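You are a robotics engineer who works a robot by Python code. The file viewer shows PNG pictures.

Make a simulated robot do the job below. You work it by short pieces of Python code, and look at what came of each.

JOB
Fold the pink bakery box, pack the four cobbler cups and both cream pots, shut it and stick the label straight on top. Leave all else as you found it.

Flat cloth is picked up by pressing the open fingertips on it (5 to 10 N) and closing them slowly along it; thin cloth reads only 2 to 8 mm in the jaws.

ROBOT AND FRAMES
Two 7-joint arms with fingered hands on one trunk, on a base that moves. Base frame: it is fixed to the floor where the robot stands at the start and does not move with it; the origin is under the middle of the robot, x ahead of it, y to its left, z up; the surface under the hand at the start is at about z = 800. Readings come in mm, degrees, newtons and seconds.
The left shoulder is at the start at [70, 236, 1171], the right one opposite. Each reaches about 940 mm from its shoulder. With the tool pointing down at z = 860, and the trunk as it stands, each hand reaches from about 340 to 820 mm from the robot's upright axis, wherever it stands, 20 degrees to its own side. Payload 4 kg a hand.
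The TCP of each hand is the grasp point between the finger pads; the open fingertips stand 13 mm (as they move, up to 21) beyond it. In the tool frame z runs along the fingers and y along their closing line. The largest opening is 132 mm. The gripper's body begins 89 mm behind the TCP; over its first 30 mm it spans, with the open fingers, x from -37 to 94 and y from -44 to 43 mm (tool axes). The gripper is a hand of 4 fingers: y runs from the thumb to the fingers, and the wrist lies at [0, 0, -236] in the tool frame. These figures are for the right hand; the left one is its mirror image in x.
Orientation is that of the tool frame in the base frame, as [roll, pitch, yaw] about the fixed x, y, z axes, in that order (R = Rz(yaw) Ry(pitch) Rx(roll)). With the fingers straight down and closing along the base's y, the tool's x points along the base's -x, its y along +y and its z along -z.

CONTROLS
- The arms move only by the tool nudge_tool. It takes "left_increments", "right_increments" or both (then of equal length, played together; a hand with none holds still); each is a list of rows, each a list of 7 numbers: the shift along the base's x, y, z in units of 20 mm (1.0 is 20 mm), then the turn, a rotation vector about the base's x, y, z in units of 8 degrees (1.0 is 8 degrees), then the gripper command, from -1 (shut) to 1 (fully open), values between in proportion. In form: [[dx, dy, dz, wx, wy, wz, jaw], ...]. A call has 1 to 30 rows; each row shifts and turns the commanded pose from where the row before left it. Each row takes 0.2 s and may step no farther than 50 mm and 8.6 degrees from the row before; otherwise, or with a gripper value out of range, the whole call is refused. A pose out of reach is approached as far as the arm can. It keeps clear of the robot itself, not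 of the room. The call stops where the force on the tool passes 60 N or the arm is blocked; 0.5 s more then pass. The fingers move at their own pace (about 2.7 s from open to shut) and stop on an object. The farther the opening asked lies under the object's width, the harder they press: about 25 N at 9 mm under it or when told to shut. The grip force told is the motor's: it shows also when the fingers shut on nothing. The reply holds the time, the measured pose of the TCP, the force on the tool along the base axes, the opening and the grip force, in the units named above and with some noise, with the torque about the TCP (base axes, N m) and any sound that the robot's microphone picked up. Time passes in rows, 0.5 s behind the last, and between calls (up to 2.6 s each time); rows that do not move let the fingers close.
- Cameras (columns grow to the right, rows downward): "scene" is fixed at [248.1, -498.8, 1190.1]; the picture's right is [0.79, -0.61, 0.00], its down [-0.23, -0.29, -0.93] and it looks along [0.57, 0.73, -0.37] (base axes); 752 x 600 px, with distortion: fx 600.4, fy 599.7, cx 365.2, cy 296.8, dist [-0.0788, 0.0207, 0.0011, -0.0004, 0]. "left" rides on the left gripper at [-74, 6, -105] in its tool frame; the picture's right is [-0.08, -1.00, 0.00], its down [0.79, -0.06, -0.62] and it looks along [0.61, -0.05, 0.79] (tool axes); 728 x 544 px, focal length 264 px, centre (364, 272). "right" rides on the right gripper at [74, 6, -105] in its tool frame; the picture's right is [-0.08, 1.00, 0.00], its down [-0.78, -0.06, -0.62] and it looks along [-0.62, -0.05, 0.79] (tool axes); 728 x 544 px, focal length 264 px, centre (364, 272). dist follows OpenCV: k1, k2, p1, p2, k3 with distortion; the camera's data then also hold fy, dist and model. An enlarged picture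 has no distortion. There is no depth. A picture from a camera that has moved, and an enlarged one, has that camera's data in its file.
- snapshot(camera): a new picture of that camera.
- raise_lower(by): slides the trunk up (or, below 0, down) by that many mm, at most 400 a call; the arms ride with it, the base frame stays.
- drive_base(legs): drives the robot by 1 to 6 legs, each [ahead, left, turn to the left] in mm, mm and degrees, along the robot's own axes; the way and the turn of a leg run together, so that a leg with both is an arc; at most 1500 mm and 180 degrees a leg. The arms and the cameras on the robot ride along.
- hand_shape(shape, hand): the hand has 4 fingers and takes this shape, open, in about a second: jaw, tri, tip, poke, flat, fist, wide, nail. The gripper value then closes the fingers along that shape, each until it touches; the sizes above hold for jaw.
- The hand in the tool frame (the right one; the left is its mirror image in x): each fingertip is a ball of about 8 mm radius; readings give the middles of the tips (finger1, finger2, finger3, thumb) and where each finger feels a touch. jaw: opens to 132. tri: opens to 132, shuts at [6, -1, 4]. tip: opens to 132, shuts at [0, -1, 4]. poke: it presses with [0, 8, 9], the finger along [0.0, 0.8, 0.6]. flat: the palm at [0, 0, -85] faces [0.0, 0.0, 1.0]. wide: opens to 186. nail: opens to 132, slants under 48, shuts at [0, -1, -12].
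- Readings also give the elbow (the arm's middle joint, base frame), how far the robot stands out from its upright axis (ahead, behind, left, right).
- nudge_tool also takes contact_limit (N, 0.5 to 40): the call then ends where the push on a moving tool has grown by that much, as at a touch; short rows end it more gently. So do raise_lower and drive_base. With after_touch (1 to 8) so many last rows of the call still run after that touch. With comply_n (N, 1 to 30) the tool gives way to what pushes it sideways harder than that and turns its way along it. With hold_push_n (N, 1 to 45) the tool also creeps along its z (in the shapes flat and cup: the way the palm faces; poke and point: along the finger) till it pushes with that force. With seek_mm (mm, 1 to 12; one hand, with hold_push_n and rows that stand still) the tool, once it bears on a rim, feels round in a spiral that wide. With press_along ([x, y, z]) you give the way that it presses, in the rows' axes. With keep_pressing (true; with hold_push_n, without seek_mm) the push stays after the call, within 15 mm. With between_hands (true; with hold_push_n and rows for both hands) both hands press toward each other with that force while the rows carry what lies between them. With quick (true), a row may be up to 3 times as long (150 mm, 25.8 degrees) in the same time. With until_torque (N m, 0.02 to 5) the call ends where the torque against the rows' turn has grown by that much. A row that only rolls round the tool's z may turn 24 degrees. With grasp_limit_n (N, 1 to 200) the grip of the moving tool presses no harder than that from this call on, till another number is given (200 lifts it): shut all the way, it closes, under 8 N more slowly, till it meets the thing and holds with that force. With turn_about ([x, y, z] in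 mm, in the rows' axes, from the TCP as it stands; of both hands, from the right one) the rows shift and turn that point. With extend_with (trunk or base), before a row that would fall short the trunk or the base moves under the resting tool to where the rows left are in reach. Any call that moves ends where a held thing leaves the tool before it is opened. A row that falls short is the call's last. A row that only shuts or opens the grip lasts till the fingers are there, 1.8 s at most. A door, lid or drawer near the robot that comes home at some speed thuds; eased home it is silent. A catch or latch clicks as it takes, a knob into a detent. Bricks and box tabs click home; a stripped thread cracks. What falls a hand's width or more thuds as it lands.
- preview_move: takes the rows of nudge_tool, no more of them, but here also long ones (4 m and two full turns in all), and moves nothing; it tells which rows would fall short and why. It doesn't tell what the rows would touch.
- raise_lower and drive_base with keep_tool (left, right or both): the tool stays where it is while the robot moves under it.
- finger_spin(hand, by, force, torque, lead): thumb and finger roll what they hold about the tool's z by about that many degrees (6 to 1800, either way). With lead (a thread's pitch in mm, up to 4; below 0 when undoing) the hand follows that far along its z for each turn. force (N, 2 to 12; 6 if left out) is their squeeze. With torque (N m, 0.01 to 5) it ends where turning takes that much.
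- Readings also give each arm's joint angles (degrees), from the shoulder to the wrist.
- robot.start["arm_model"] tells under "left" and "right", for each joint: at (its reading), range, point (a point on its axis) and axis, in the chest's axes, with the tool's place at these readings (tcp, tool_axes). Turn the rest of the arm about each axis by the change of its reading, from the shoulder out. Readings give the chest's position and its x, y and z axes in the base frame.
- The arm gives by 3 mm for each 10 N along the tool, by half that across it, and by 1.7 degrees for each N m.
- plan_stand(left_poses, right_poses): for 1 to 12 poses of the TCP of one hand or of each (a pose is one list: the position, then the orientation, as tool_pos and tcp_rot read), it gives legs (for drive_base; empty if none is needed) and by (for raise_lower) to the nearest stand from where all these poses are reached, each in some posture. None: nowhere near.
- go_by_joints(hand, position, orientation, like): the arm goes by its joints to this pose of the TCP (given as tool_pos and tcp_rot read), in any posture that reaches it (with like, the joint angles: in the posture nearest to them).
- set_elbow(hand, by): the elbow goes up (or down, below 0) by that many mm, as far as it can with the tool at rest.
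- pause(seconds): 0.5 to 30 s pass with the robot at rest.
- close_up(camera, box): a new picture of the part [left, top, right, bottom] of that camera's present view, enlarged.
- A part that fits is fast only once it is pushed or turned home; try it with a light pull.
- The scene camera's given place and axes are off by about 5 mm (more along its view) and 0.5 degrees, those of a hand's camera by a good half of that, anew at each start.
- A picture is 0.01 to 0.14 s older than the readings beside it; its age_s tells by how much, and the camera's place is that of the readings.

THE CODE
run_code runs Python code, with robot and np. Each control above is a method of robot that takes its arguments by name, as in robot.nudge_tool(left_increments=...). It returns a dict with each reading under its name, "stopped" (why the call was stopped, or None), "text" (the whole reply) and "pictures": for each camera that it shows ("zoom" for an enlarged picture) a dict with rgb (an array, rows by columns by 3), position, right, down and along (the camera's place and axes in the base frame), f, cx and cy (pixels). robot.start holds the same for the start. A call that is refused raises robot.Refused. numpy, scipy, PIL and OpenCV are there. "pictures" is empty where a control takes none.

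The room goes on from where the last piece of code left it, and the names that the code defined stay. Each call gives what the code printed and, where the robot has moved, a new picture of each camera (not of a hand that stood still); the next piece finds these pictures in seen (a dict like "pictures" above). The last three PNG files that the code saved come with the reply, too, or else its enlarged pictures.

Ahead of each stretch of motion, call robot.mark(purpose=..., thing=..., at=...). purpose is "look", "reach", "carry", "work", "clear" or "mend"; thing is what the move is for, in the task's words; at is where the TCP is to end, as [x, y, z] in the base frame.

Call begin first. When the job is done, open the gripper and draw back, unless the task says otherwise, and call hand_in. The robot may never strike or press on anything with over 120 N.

Request:
begin()

```text
The code runs in /workdir/runs/start0.
clock: 0.0
left_tool_pos: [419.5, 246.5, 977.3]
left_tcp_rot: [-180.0, -0.1, -179.9]
left_wrist_force: [0.4, 0.5, -0.7]
left_torque: [-0.02, -0.01, 0.01]
left_gripper_width: 131.8
left_gripper_force: 0.2
left_shape: jaw
left_fingertips: [[-22.8, 73.7, 4.5], [-0.6, 74.2, 5.4], [22.8, 74.2, 5.5], [-0.9, -76.1, 3.5]]
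left_joint angles: [126.8, 52.1, -110.5, 128.1, -83.7, 22.8, -106.7]
left_elbow: [263.1, 489.5, 1301.1]
right_tool_pos: [533.7, -167.6, 971.0]
right_tcp_rot: [-180.0, -0.1, 180.0]
right_wrist_force: [0.1, 0.1, -0.2]
right_torque: [0.02, -0.04, -0.02]
right_gripper_width: 131.8
right_gripper_force: 0.1
right_shape: jaw
right_fingertips: [[22.9, 74.3, 4.5], [0.4, 73.7, 5.0], [-22.7, 73.9, 5.4], [0.1, -75.2, 4.1]]
right_joint angles: [116.2, 31.8, -106.9, 99.8, -83.7, 21.2, 65.8]
right_elbow: [352.9, -395.6, 1297.2]
trunk travel left (down, up): [-650.0, 290.0]
robot x, y, heading: [-1.2, 0.5, 0.0]
stands out: [585.0, 288.0, 567.0, 468.0]
chest position: [4.2, 1.2, 1170.0]
chest axes: [[1.0, 0.0, -0.0035], [0.0, 1.0, -0.0005], [0.0035, 0.0005, 1.0]]
at 0 s; pictures: scene, right, left
```

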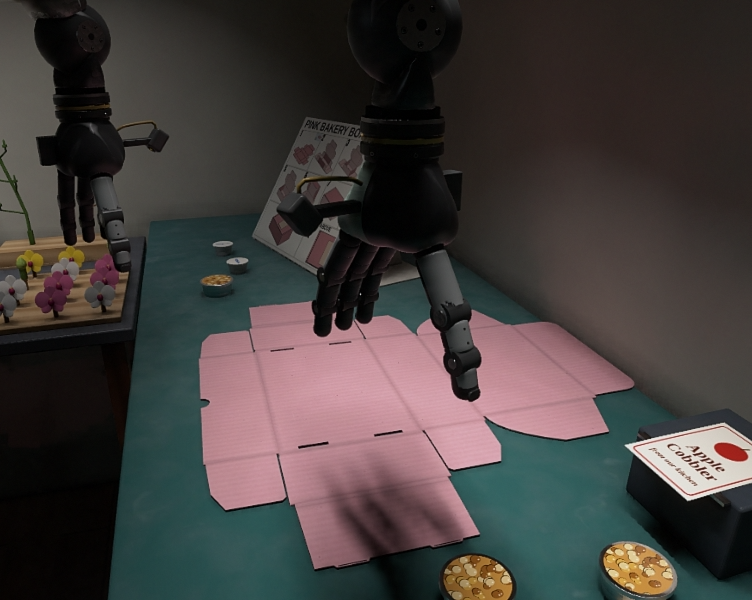

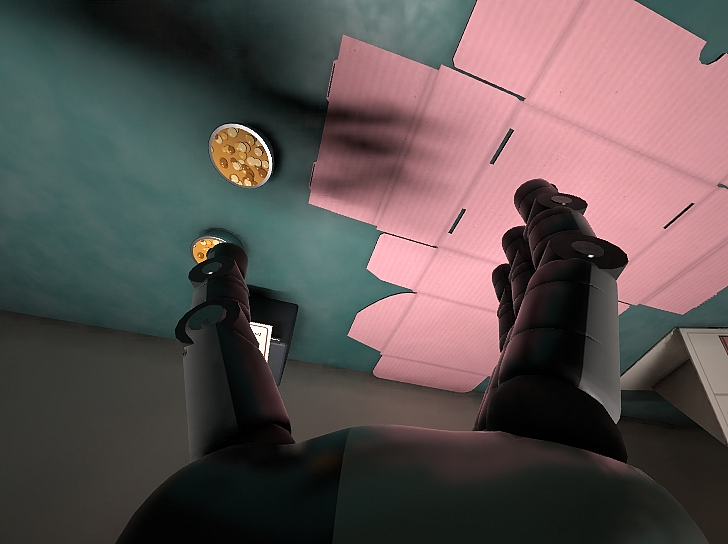

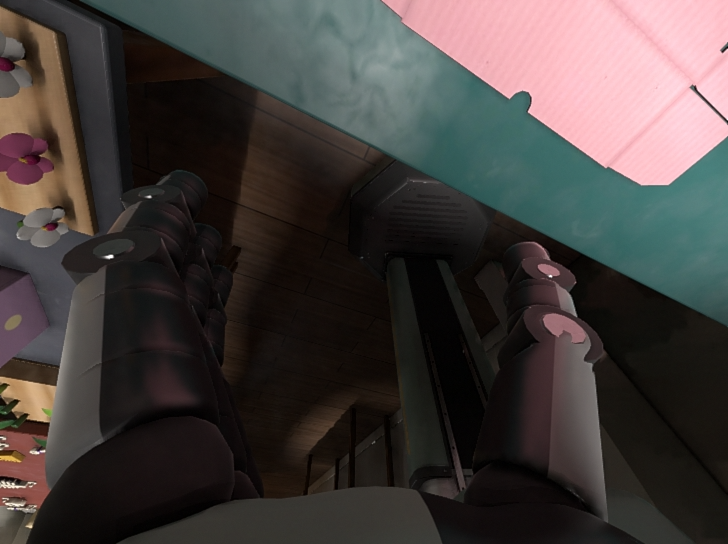

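```python
import numpy as np, cv2
from PIL import Image
print(robot.start.keys())
for k,v in robot.start['pictures'].items():
    print(k,{a:(b if a!='rgb' else b.shape) for a,b in v.items()})
print(robot.start['arm_model'])
r=robot.close_up(camera='scene',box=[240,105,440,290])
Image.fromarray(r['pictures']['zoom']['rgb']).save('card.png')
print({a:(b if a!='rgb' else b.shape) for a,b in r['pictures']['zoom'].items()})
r=robot.close_up(camera='scene',box=[180,280,660,600])
Image.fromarray(r['pictures']['zoom']['rgb']).save('blank.png')
```

```text
dict_keys(['stopped', 'text', 'clock', 'left_tool_pos', 'left_tcp_rot', 'left_wrist_force', 'left_torque', 'left_gripper_width', 'left_gripper_force', 'left_shape', 'left_fingertips', 'left_joint angles', 'left_elbow', 'right_tool_pos', 'right_tcp_rot', 'right_wrist_force', 'right_torque', 'right_gripper_width', 'right_gripper_force', 'right_shape', 'right_fingertips', 'right_joint angles', 'right_elbow', 'trunk travel left (down, up)', 'robot x, y, heading', 'stands out', 'chest position', 'chest axes', 'pictures', 'arm_model'])
scene {'position': array([ 248.1, -498.8, 1190.1]), 'right': array([ 0.789 , -0.6144,  0.    ]), 'down': array([-0.2283, -0.2932, -0.9284]), 'along': array([ 0.5704,  0.7325, -0.3716]), 'f': 600.4, 'cx': 365.2, 'cy': 296.8, 'fy': 599.7, 'dist': array([-0.0788,  0.0207,  0.0011, -0.0004,  0.    ]), 'model': 'radial', 'age_s': 0.047, 'rgb': (600, 752, 3)}
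right {'position': array([ 460.9, -162.2, 1076.9]), 'right': array([ 7.830e-02,  9.969e-01, -7.000e-04]), 'down': array([ 0.7854, -0.0613,  0.616 ]), 'along': array([ 0.614 , -0.0489, -0.7877]), 'f': 264.4, 'cx': 364.0, 'cy': 272.0, 'age_s': 0.031, 'rgb': (544, 728, 3)}
left {'position': array([ 492.2,  250.2, 1082.2]), 'right': array([ 7.73e-02, -9.97e-01,  6.00e-04]), 'down': array([-0.7841, -0.0605,  0.6176]), 'along': array([-0.6157, -0.0482, -0.7865]), 'f': 264.4, 'cx': 364.0, 'cy': 272.0, 'age_s': 0.052, 'rgb': (544, 728, 3)}
{'left': {'at': [126.8, 52.1, -110.54, 128.14, -83.72, 22.78, -106.71], 'range': [[-66.0, 170.0], [-23.0, 147.0], [-147.0, 147.0], [2.0, 144.0], [-84.0, 84.0], [-115.0, 115.0], [-172.0, 172.0]], 'point': [[65.9, 161.7, 0.6], [65.9, 235.0, 0.6], [117.1, 317.2, 39.2], [261.5, 491.0, 134.3], [380.8, 236.0, 118.8], [410.3, 244.8, 46.6], [410.6, 244.8, -8.4]], 'axis': [[0.0, -1.0, -0.0005], [-0.6018, -0.0004, 0.7986], [-0.4906, -0.7889, -0.3701], [0.3425, 0.2159, -0.9144], [-0.8807, -0.2651, -0.3925], [-0.2877, 0.9577, -0.0012], [-0.0059, -0.0005, 1.0]], 'slides': [False, False, False, False, False, False, False], 'tcp': [411.7, 244.9, -189.7], 'tool_axes': [[-1.0, -0.0002, -0.0059], [-0.0002, 1.0, 0.0005], [0.0059, 0.0005, -1.0]]}, 'right': {'at': [116.22, 31.82, -106.93, 99.76, -83.72, 21.19, 65.83], 'range': [[-66.0, 170.0], [-23.0, 147.0], [-147.0, 147.0], [2.0, 144.0], [-84.0, 84.0], [-115.0, 115.0], [-172.0, 172.0]], 'point': [[65.9, -162.8, 0.4], [65.9, -236.0, 0.4], [145.2, -291.0, 39.8], [348.5, -393.7, 130.5], [499.5, -156.2, 114.2], [525.8, -167.9, 41.1], [526.1, -167.9, -13.9]], 'axis': [[0.0, -1.0, -0.0005], [0.445, 0.0004, -0.8955], [0.7609, -0.5275, 0.3779], [-0.2882, 0.247, 0.9252], [0.8484, -0.3821, 0.3663], [0.4098, 0.9122, 0.0024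], [0.0057, 0.0001, -1.0]], 'slides': [False, False, False, False, False, False, False], 'tcp': [527.2, -167.8, -195.2], 'tool_axes': [[-1.0, 0.0003, -0.0057], [0.0003, 1.0, 0.0001], [0.0057, 0.0001, -1.0]]}}
{'position': array([ 248.1, -498.8, 1190.1]), 'right': array([ 0.789 , -0.6144,  0.    ]), 'down': array([-0.2283, -0.2932, -0.9284]), 'along': array([ 0.5704,  0.7325, -0.3716]), 'f': 1917.0, 'cx': 457.4, 'cy': 620.8, 'age_s': 0.047, 'rgb': (599, 752, 3)}
at 0 s; pictures: card.png, blank.png
```

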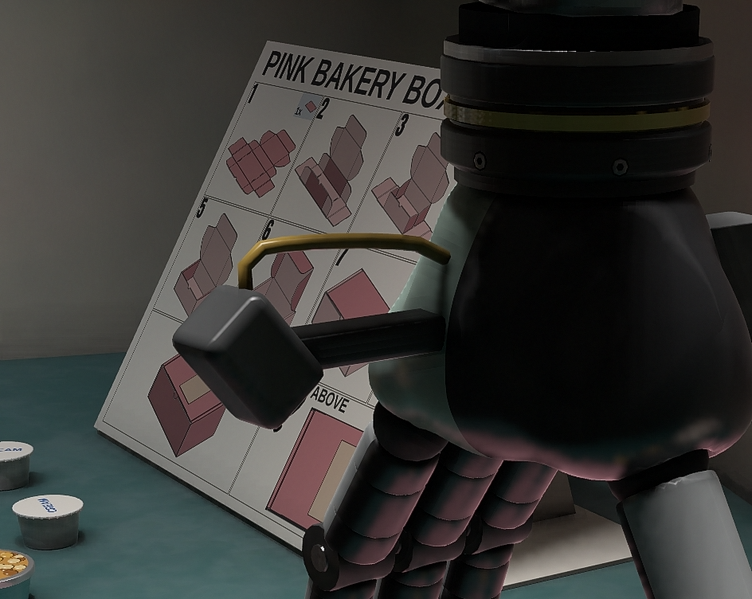

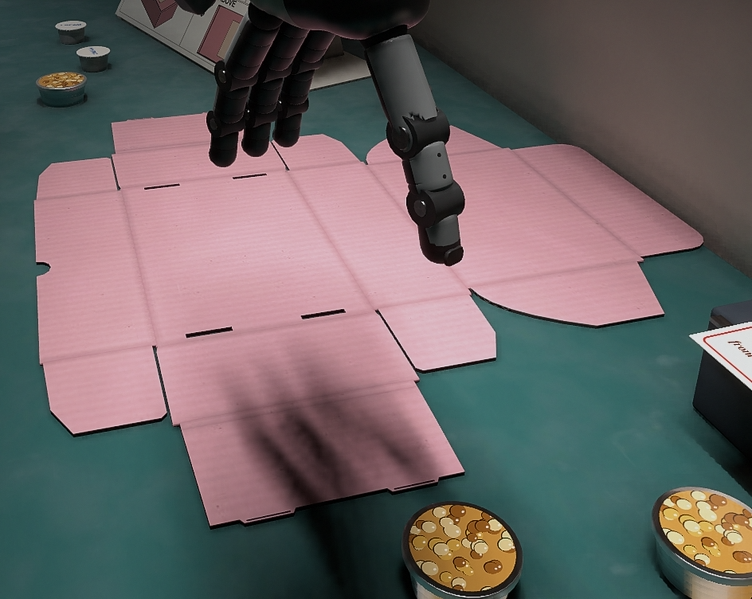

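```python
def cam_R(c): return np.array([c['right'],c['down'],c['along']])
def proj(c,P):
    P=np.atleast_2d(np.array(P,float)); q=(P-c['position'])@cam_R(c).T
    x=q[:,0]/q[:,2]; y=q[:,1]/q[:,2]
    if 'dist' in c and c.get('dist') is not None:
        k1,k2,p1,p2,k3=c['dist']; r2=x*x+y*y
        f=1+k1*r2+k2*r2*r2+k3*r2**3
        x,y=x*f+2*p1*x*y+p2*(r2+2*x*x), y*f+p1*(r2+2*y*y)+2*p2*x*y
    uv=np.c_[c['f']*x+c['cx'],c.get('fy',c['f'])*y+c['cy']]
    uv[q[:,2]<=1]=-1e4
    return uv
def ray(c,u,v):
    x=(u-c['cx'])/c['f']; y=(v-c['cy'])/c.get('fy',c['f'])
    if 'dist' in c and c.get('dist') is not None:
        K=np.array([[c['f'],0,c['cx']],[0,c['fy'],c['cy']],[0,0,1]])
        x,y=cv2.undistortPoints(np.array([[[u,v]]],float),K,np.array(c['dist']))[0,0]
    d=np.array([x,y,1])@cam_R(c); return d/np.linalg.norm(d)
def onz(c,u,v,z=800):
    d=ray(c,u,v); return c['position']+d*(z-c['position'][2])/d[2]
def tri(obs):
    A=np.zeros((3,3));b=np.zeros(3)
    for c,u,v in obs:
        d=ray(c,u,v);M=np.eye(3)-np.outer(d,d);A+=M;b+=M@c['position']
    p=np.linalg.solve(A,b)
    return p,[np.linalg.norm(np.cross(p-c['position'],ray(c,u,v))).round(1) for c,u,v in obs]
def ortho(c,x0,x1,y0,y1,z=800,s=1.0,grid=50):
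    # image: up=+x, left=+y
    xs=np.arange(x1,x0,-1/s); ys=np.arange(y1,y0,-1/s)
    X,Y=np.meshgrid(xs,ys,indexing='ij')
    uv=proj(c,np.c_[X.ravel(),Y.ravel(),np.full(X.size,z)]).astype(np.float32)
    im=cv2.remap(np.ascontiguousarray(c['rgb']),uv[:,0].reshape(X.shape),uv[:,1].reshape(X.shape),cv2.INTER_CUBIC)
    if grid:
        for x in range(int(np.ceil(x0/grid))*grid,int(x1),grid):
            r=int(round((x1-x)*s)); cv2.line(im,(0,r),(12,r),(255,255,0),1); cv2.putText(im,str(x),(14,r+4),0,0.4,(255,255,0),1)
            for y in range(int(np.ceil(y0/grid))*grid,int(y1),grid):
                cv2.circle(im,(int(round((y1-y)*s)),r),1,(255,255,0),-1)
        for y in range(int(np.ceil(y0/grid))*grid,int(y1),grid):
            cc=int(round((y1-y)*s)); cv2.putText(im,str(y),(cc-12,12),0,0.35,(255,255,0),1)
    return im
def save(im,n): Image.fromarray(im).save(n)
P0=robot.start['pictures']
save(ortho(P0['scene'],250,1150,-550,650,s=0.9),'o1.png')
save(ortho(P0['right'],250,1150,-550,650,s=0.9),'o2.png')
save(ortho(P0['left'],250,1150,-550,650,s=0.9),'o3.png')
```

```text
at 0 s; pictures: o1.png, o2.png, o3.png
```

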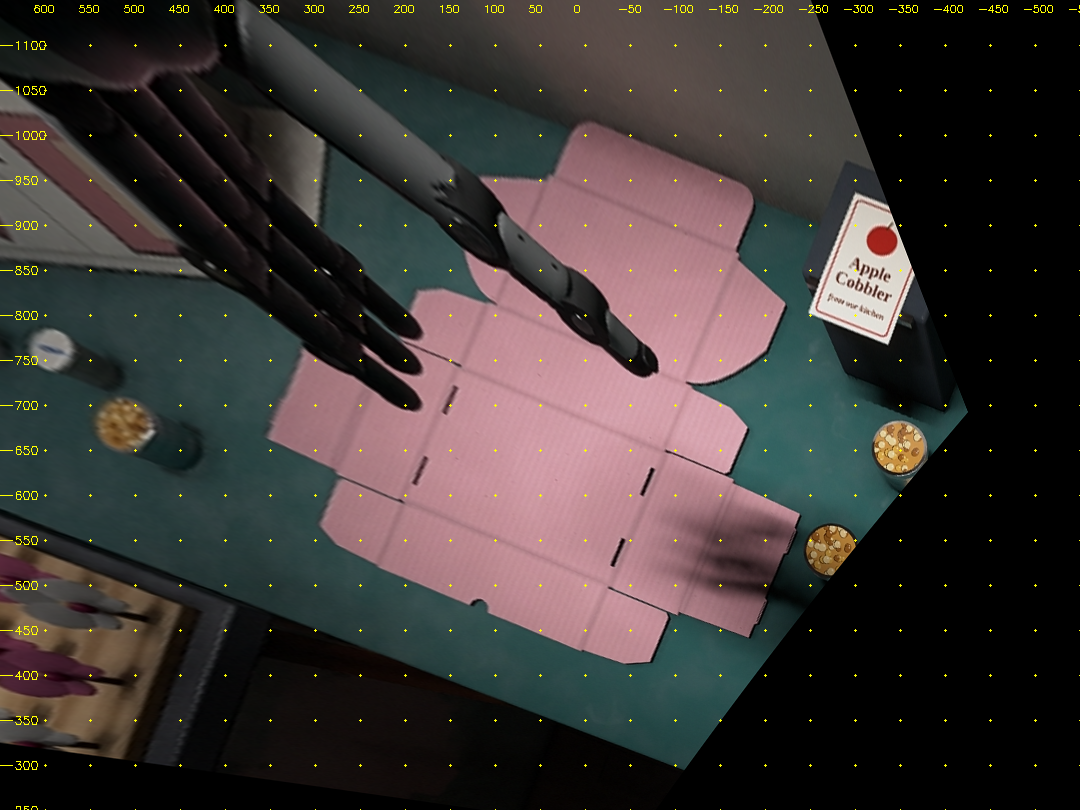

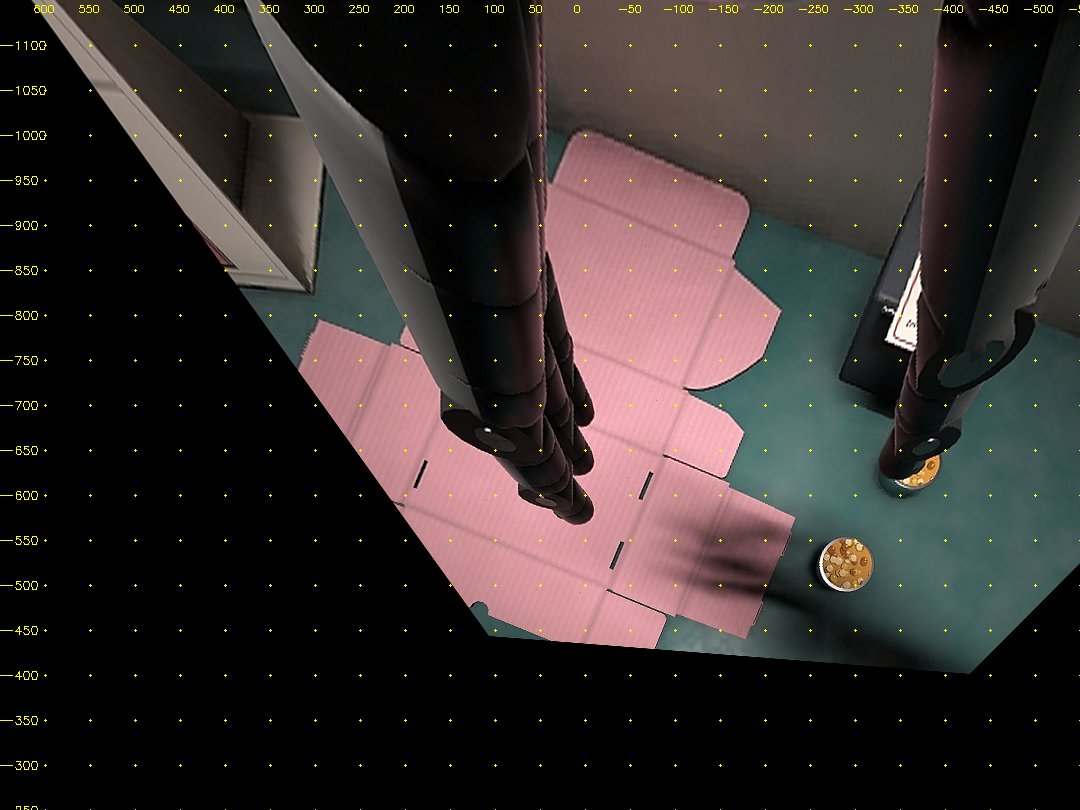

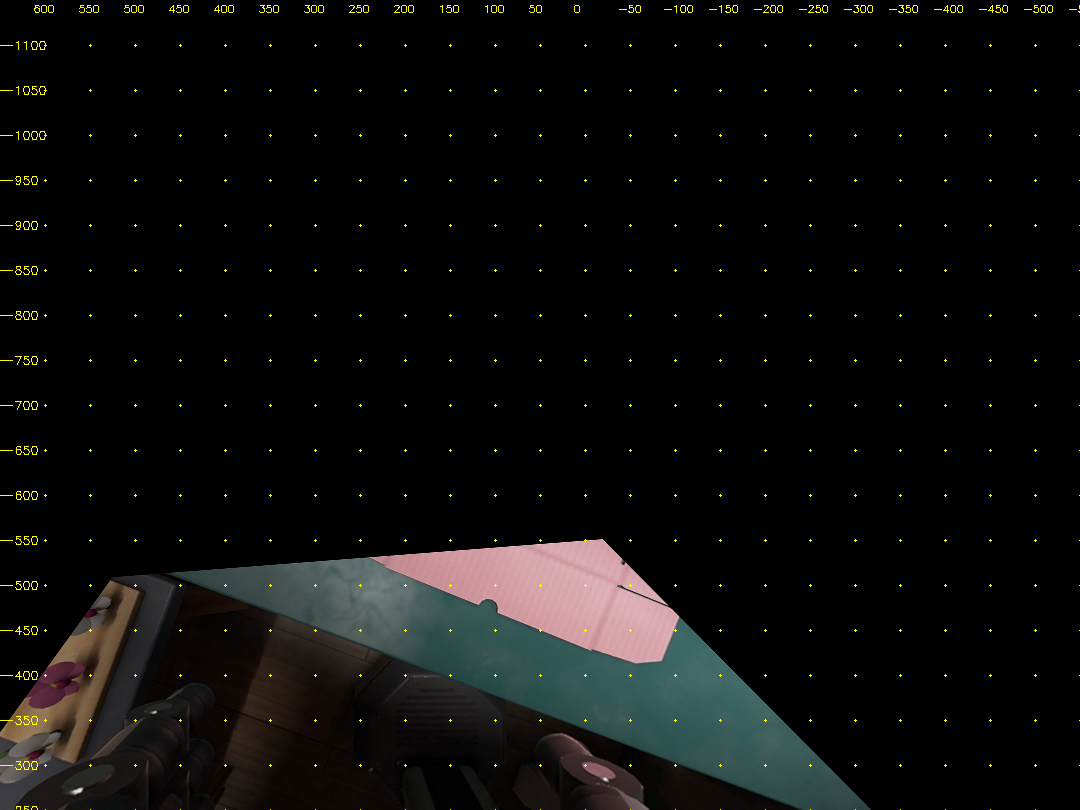

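```python
def zoom(cam,box,name=None):
    r=robot.close_up(camera=cam,box=[int(b) for b in box]); z=r['pictures']['zoom']
    if name: save(z['rgb'],name)
    return z
Z1=zoom('scene',[190,400,400,580],'z1.png')
Z2=zoom('scene',[400,370,650,570],'z2.png')
Z3=zoom('scene',[180,230,380,390],'z3.png')
```

```text
at 0 s; pictures: z1.png, z2.png, z3.png
```

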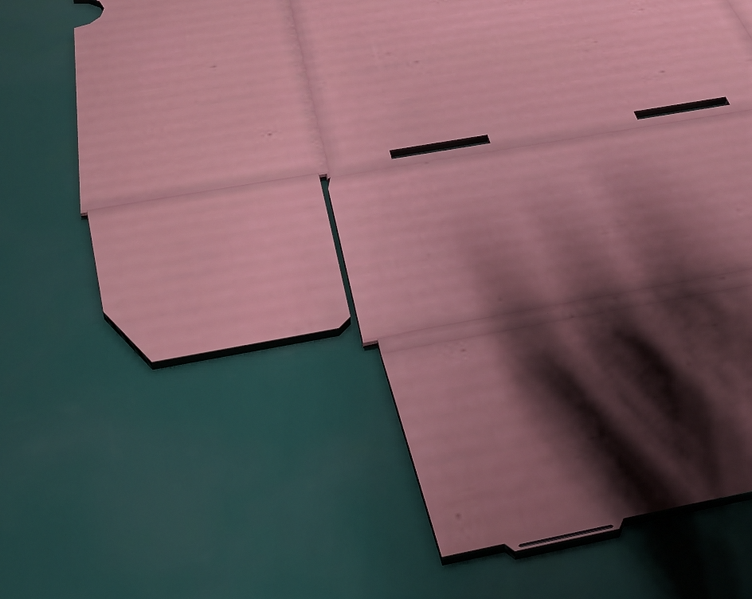

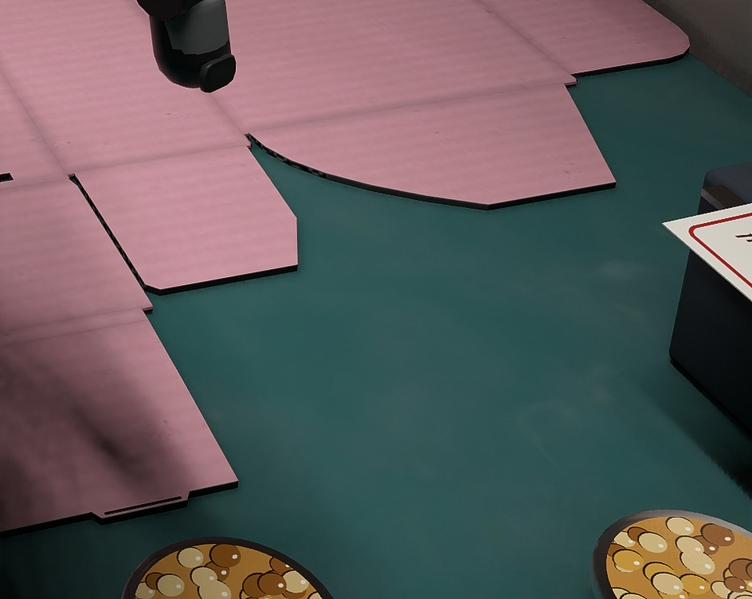

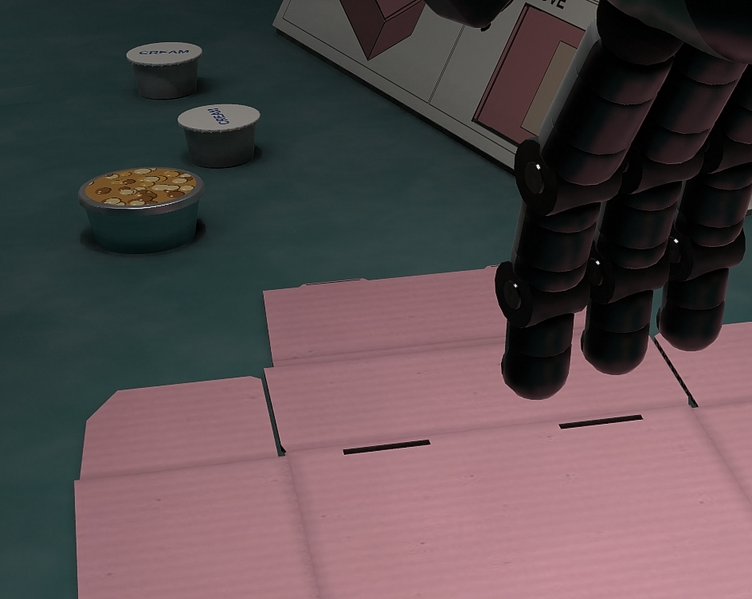

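```python
Z4=zoom('right',[280,10,560,290],'z4.png')
Z5=zoom('scene',[570,390,752,600],'z5.png')
Z6=zoom('left',[460,0,728,200],'z6.png')
```

```text
at 0 s; pictures: z4.png, z5.png, z6.png
```

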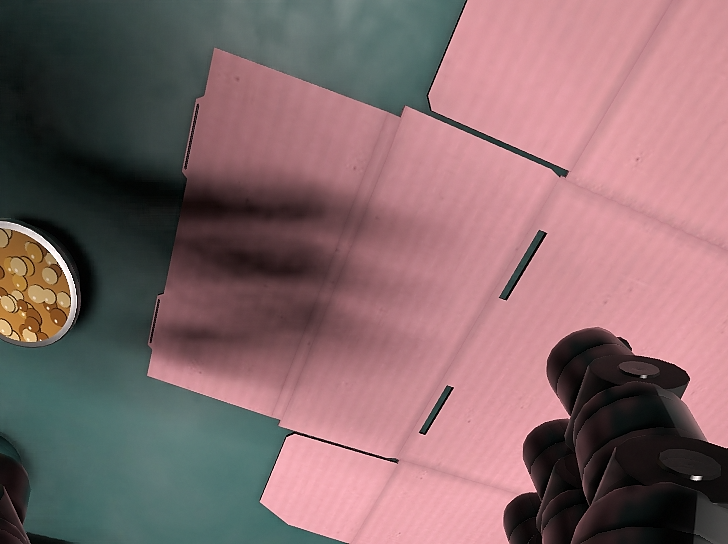

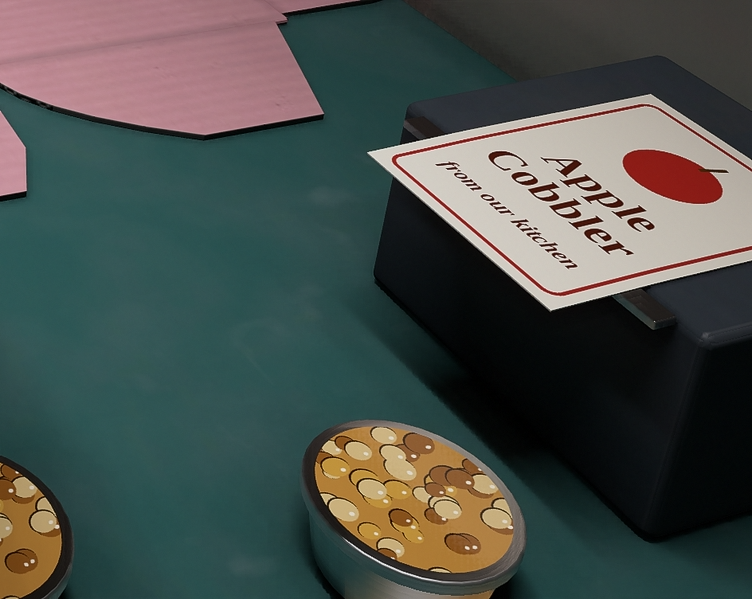

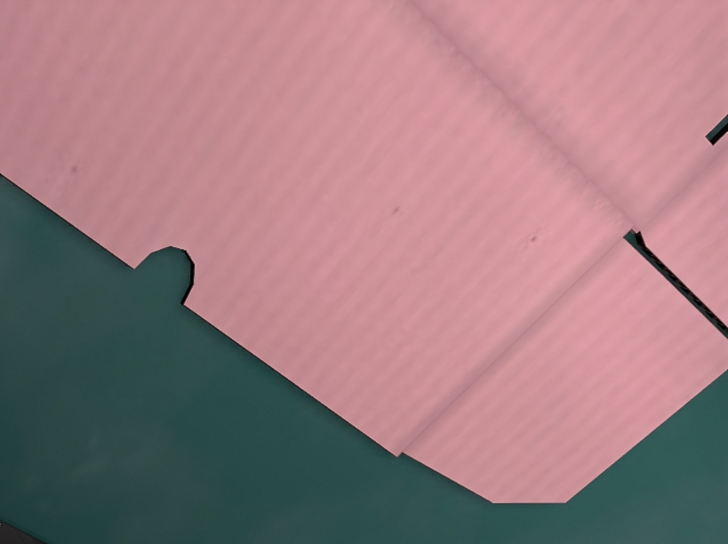

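```python
np.set_printoptions(precision=1,suppress=True,linewidth=150)
pts={'innerF':[(Z1,442,557),(Z4,215,48)],'outerF':[(Z1,364,343),(Z4,405,106)],'earFR':[(Z1,349,317),(Z4,428,95)],
'innerB':[(Z2,238,482),(Z4,148,376)],'outerB':[(Z2,152,306),(Z4,279,426)],'baseFR':[(Z1,328,178),(Z4,562,178),(Z6,637,232)],'baseBR':[(Z2,72,176),(Z4,398,461)],
'slot1a':[(Z1,390,150),(Z4,546,233)],'slot2b':[(Z1,729,103),(Z4,420,433)],
'ear1':[(Z1,152,362),(Z6,567,502)],'ear2':[(Z1,104,312),(Z6,492,502)],'fw':[(Z1,80,213),(Z6,398,457)],'notch':[(Z1,74,27),(Z6,183,303)],'earBR':[(Z2,297,265),(Z4,260,502)]}
for k,o in pts.items():
    p,e=tri(o); print(k,p,e,[onz(c,u,v,803)[:2] for c,u,v in o])
Z7=zoom('scene',[400,290,650,450],'z7.png')
Z8=zoom('right',[330,250,600,420],'z8.png')
Z9=zoom('scene',[245,110,365,290],'z9.png')
```

```text
innerF [ 442.2 -178.2  797.1] [np.float64(1.8), np.float64(1.8)] [array([ 440.7, -184.1]), array([ 441.1, -176.9])]
outerF [466.9 -99.7 798.2] [np.float64(1.8), np.float64(1.8)] [array([ 465.5, -105.7]), array([465.4, -99.7])]
earFR [464.9 -92.8 804.3] [np.float64(3.0), np.float64(3.0)] [array([467.8, -93.6]), array([462.5, -90.6])]
innerB [ 580.9 -235.3  794.4] [np.float64(2.4), np.float64(2.4)] [array([ 576.4, -241.2]), array([ 574.9, -231.9])]
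outerB [ 619.3 -160.8  795.1] [np.float64(2.4), np.float64(2.4)] [array([ 614.7, -167.5]), array([ 612.4, -160. ])]
baseFR [497.5 -31.  805.4] [np.float64(2.9), np.float64(3.1), np.float64(3.0)] [array([496.5, -32.4]), array([496.7, -26.8]), array([500. , -35.9])]
baseBR [651.9 -84.6 794.1] [np.float64(2.6), np.float64(2.6)] [array([646.1, -93.7]), array([643.1, -86.4])]
slot1a [520.6 -28.  800.8] [np.float64(1.8), np.float64(1.8)] [array([520.4, -31.9]), array([518.7, -28. ])]
slot2b [630.4 -73.6 796.4] [np.float64(2.5), np.float64(2.5)] [array([626.9, -80.8]), array([623.8, -75. ])]
ear1 [415.2 -78.4 805.3] [np.float64(2.2), np.float64(2.2)] [array([414. , -75.4]), array([416.6, -82. ])]
ear2 [413.1 -50.  804.8] [np.float64(1.8), np.float64(1.8)] [array([412.1, -47.5]), array([414.3, -52.6])]
fw [426.5  -2.5 804.7] [np.float64(1.8), np.float64(1.8)] [array([425.5,   0.2]), array([427.8,  -4.7])]
notch [468.9 100.6 804.7] [np.float64(1.3), np.float64(1.3)] [array([468.5, 103.5]), array([470.1,  99.3])]
earBR [ 678.2 -176.7  794.2] [np.float64(2.4), np.float64(2.4)] [array([ 671.9, -183.5]), array([ 668.7, -175.5])]
at 0 s; pictures: z7.png, z8.png, z9.png
```

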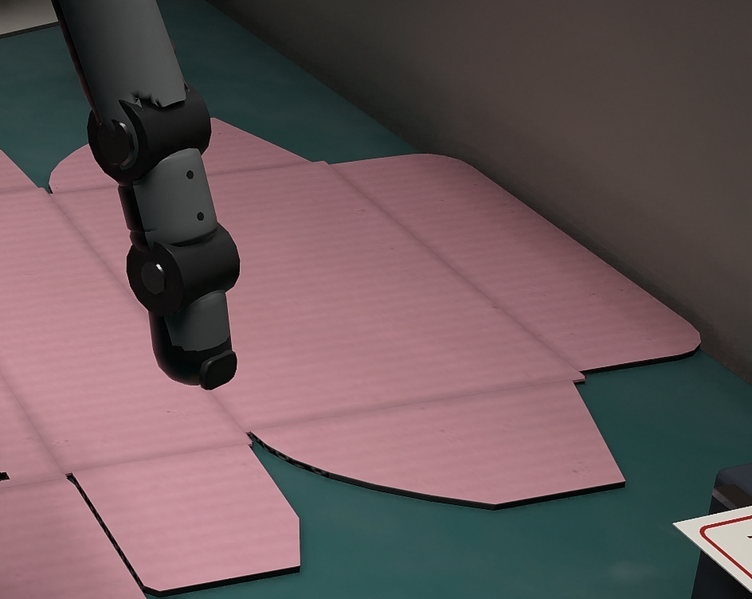

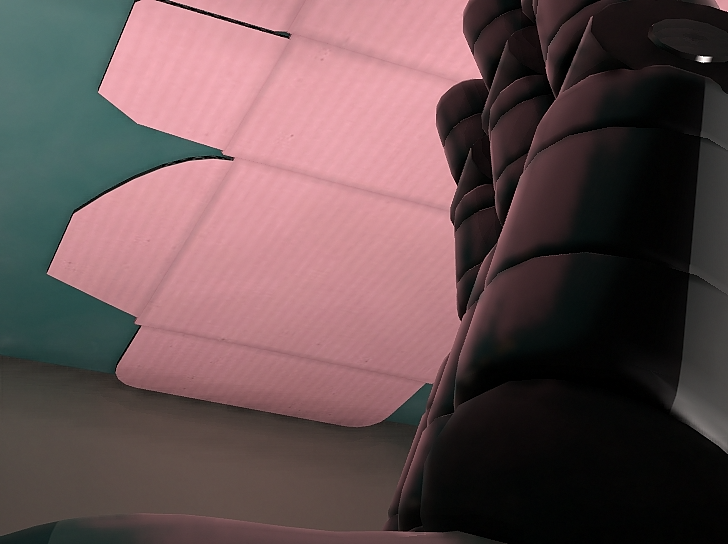

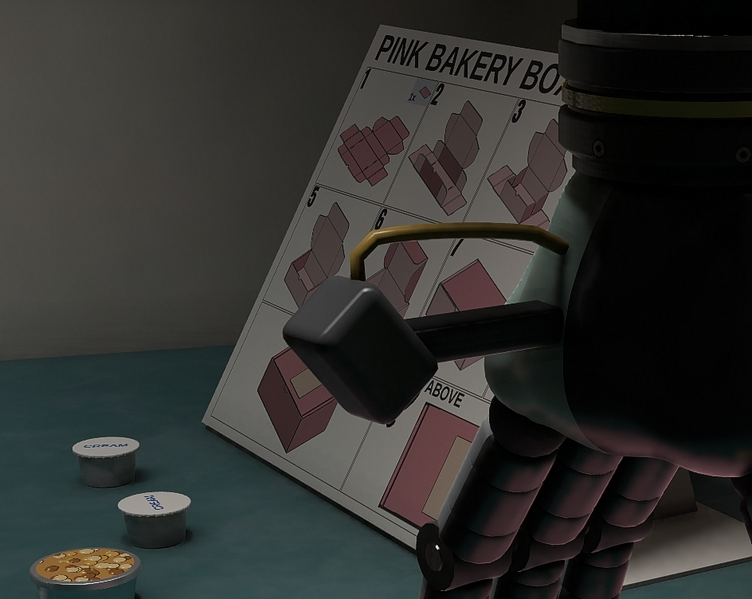

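```python
from scipy.spatial.transform import Rotation as Rot
from scipy.optimize import least_squares
def bright(im,g=0.55): return (255*(im/255.)**g).astype(np.uint8)
save(bright(cv2.resize(P0['left']['rgb'],None,fx=1.5,fy=1.5,interpolation=cv2.INTER_CUBIC),0.45),'a.png')
save(bright(cv2.resize(P0['scene']['rgb'],None,fx=1.5,fy=1.5,interpolation=cv2.INTER_CUBIC),0.5),'b.png')
save(bright(cv2.resize(P0['right']['rgb'],None,fx=1.5,fy=1.5,interpolation=cv2.INTER_CUBIC),0.5),'c.png')
```

```text
at 0 s; pictures: a.png, b.png, c.png
```

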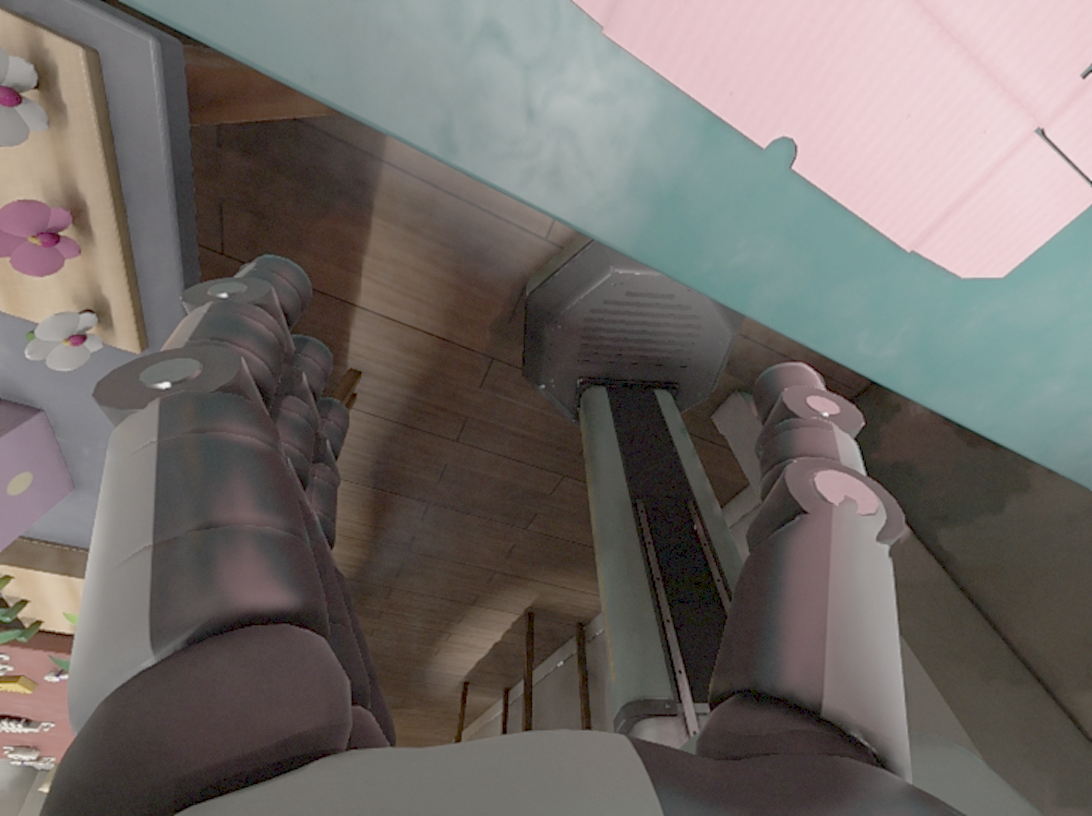

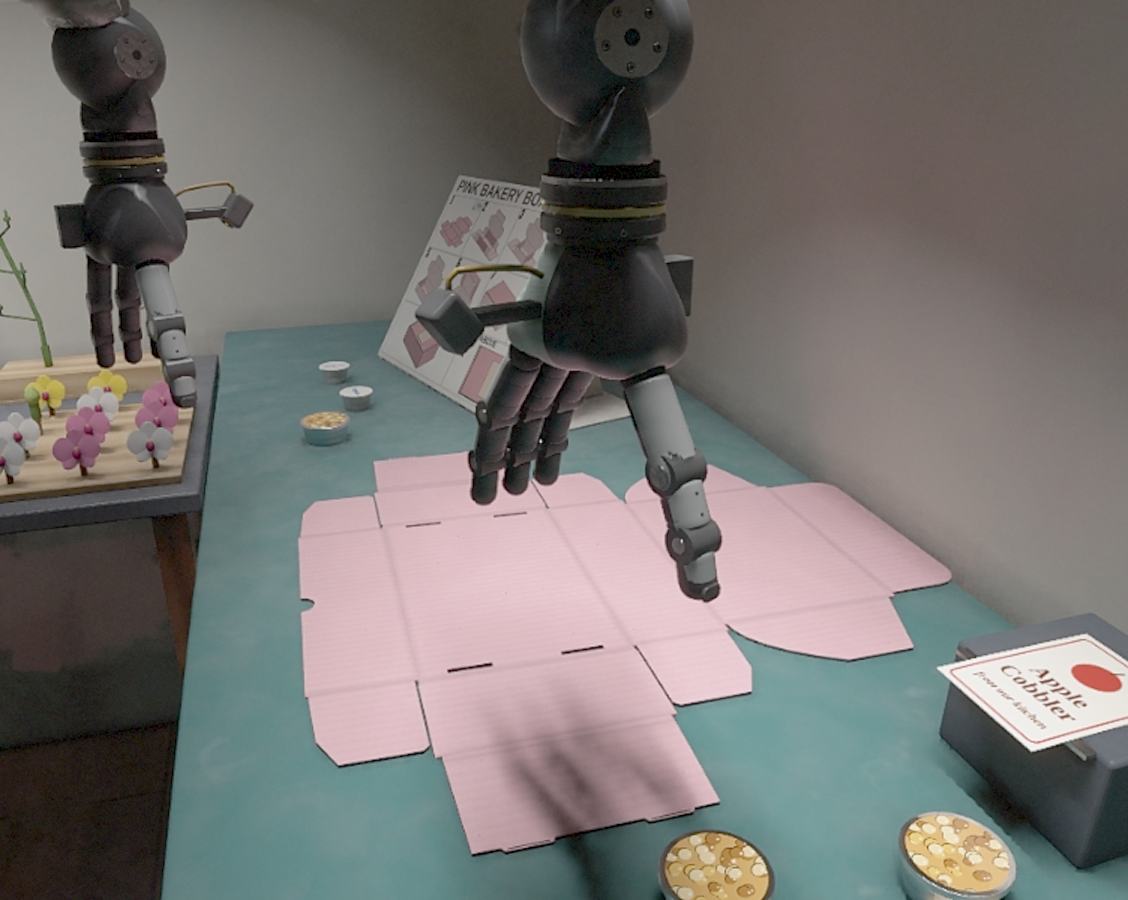

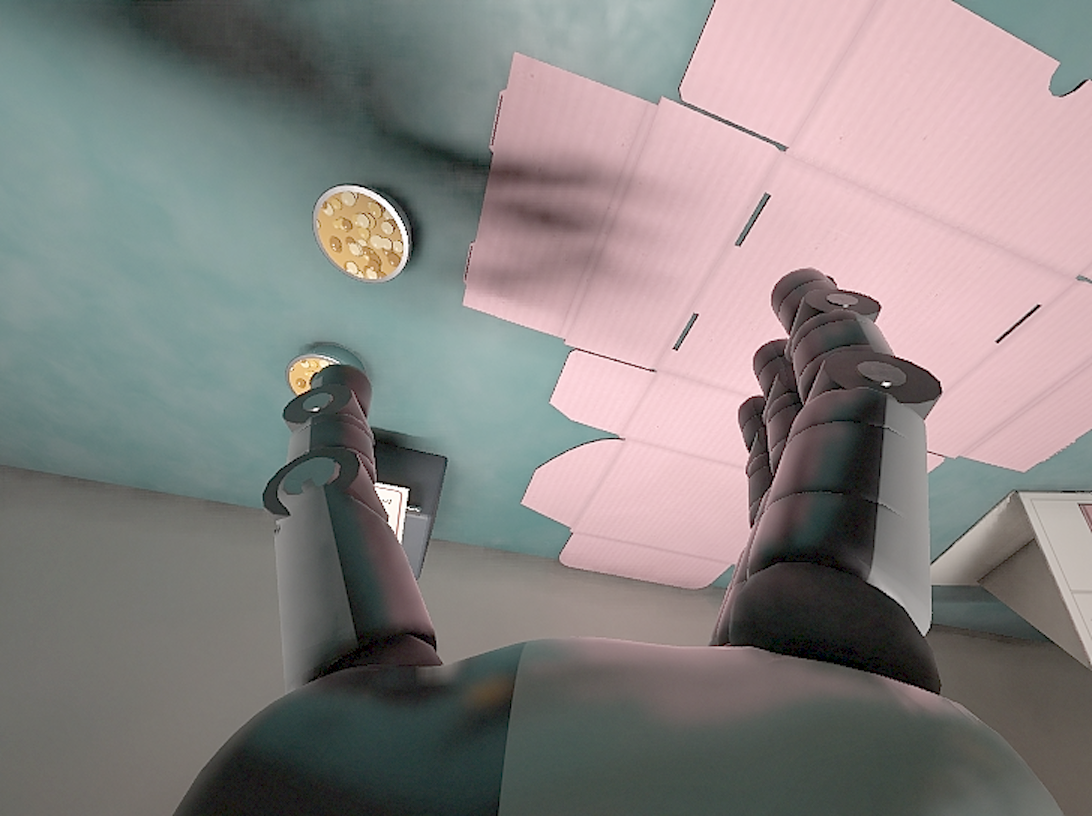

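```python
S=robot.start
def RR(rpy): return Rot.from_euler('xyz',rpy,degrees=True).as_matrix()
def tips(S,h): return np.array(S[h+'_tool_pos'])+np.array(S[h+'_fingertips'])@RR(S[h+'_tcp_rot']).T
Za=zoom('scene',[290,270,510,420]); Zb=zoom('scene',[40,190,160,290])
for Z,h,n in((Za,'right','a.png'),(Zb,'left','b.png')):
    im=bright(Z['rgb']).copy()
    for p in tips(S,h):
        uv=proj(Z,p)[0]; r=8*Z['f']/((p-Z['position'])@Z['along']); print(h,p,uv,r)
        cv2.circle(im,(int(uv[0]),int(uv[1])),int(r),(0,255,0),1)
    save(im,n)
im=bright(cv2.resize(P0['right']['rgb'],None,fx=1.5,fy=1.5,interpolation=cv2.INTER_CUBIC),0.5)
c=P0['right']
for p in tips(S,'right'):
    uv=proj(c,p)[0]*1.5+.25; r=1.5*8*c['f']/((p-c['position'])@c['along'])
    cv2.circle(im,(int(uv[0]),int(uv[1])),int(r),(0,255,0),1)
save(im,'c.png')
```

```text
right [510.8 -93.3 966.5] [ 95.2 244.8] 30.78367206387844
right [533.3 -93.9 966. ] [167.  225.5] 30.069065229862233
right [556.4 -93.7 965.6] [235.6 205.2] 29.33976216801647
right [ 533.6 -242.8  966.9] [576.2 449.6] 37.64912914636689
left [442.2 320.2 972.8] [402.2 274. ] 35.33771207972589
left [420.  320.7 971.9] [298.6 294.1] 35.88207637511179
left [396.6 320.7 971.8] [185.7 312.8] 36.50765258921483
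left [420.5 170.4 973.8] [511.  457.5] 41.80828275343574
at 0 s; pictures: a.png, b.png, c.png
```

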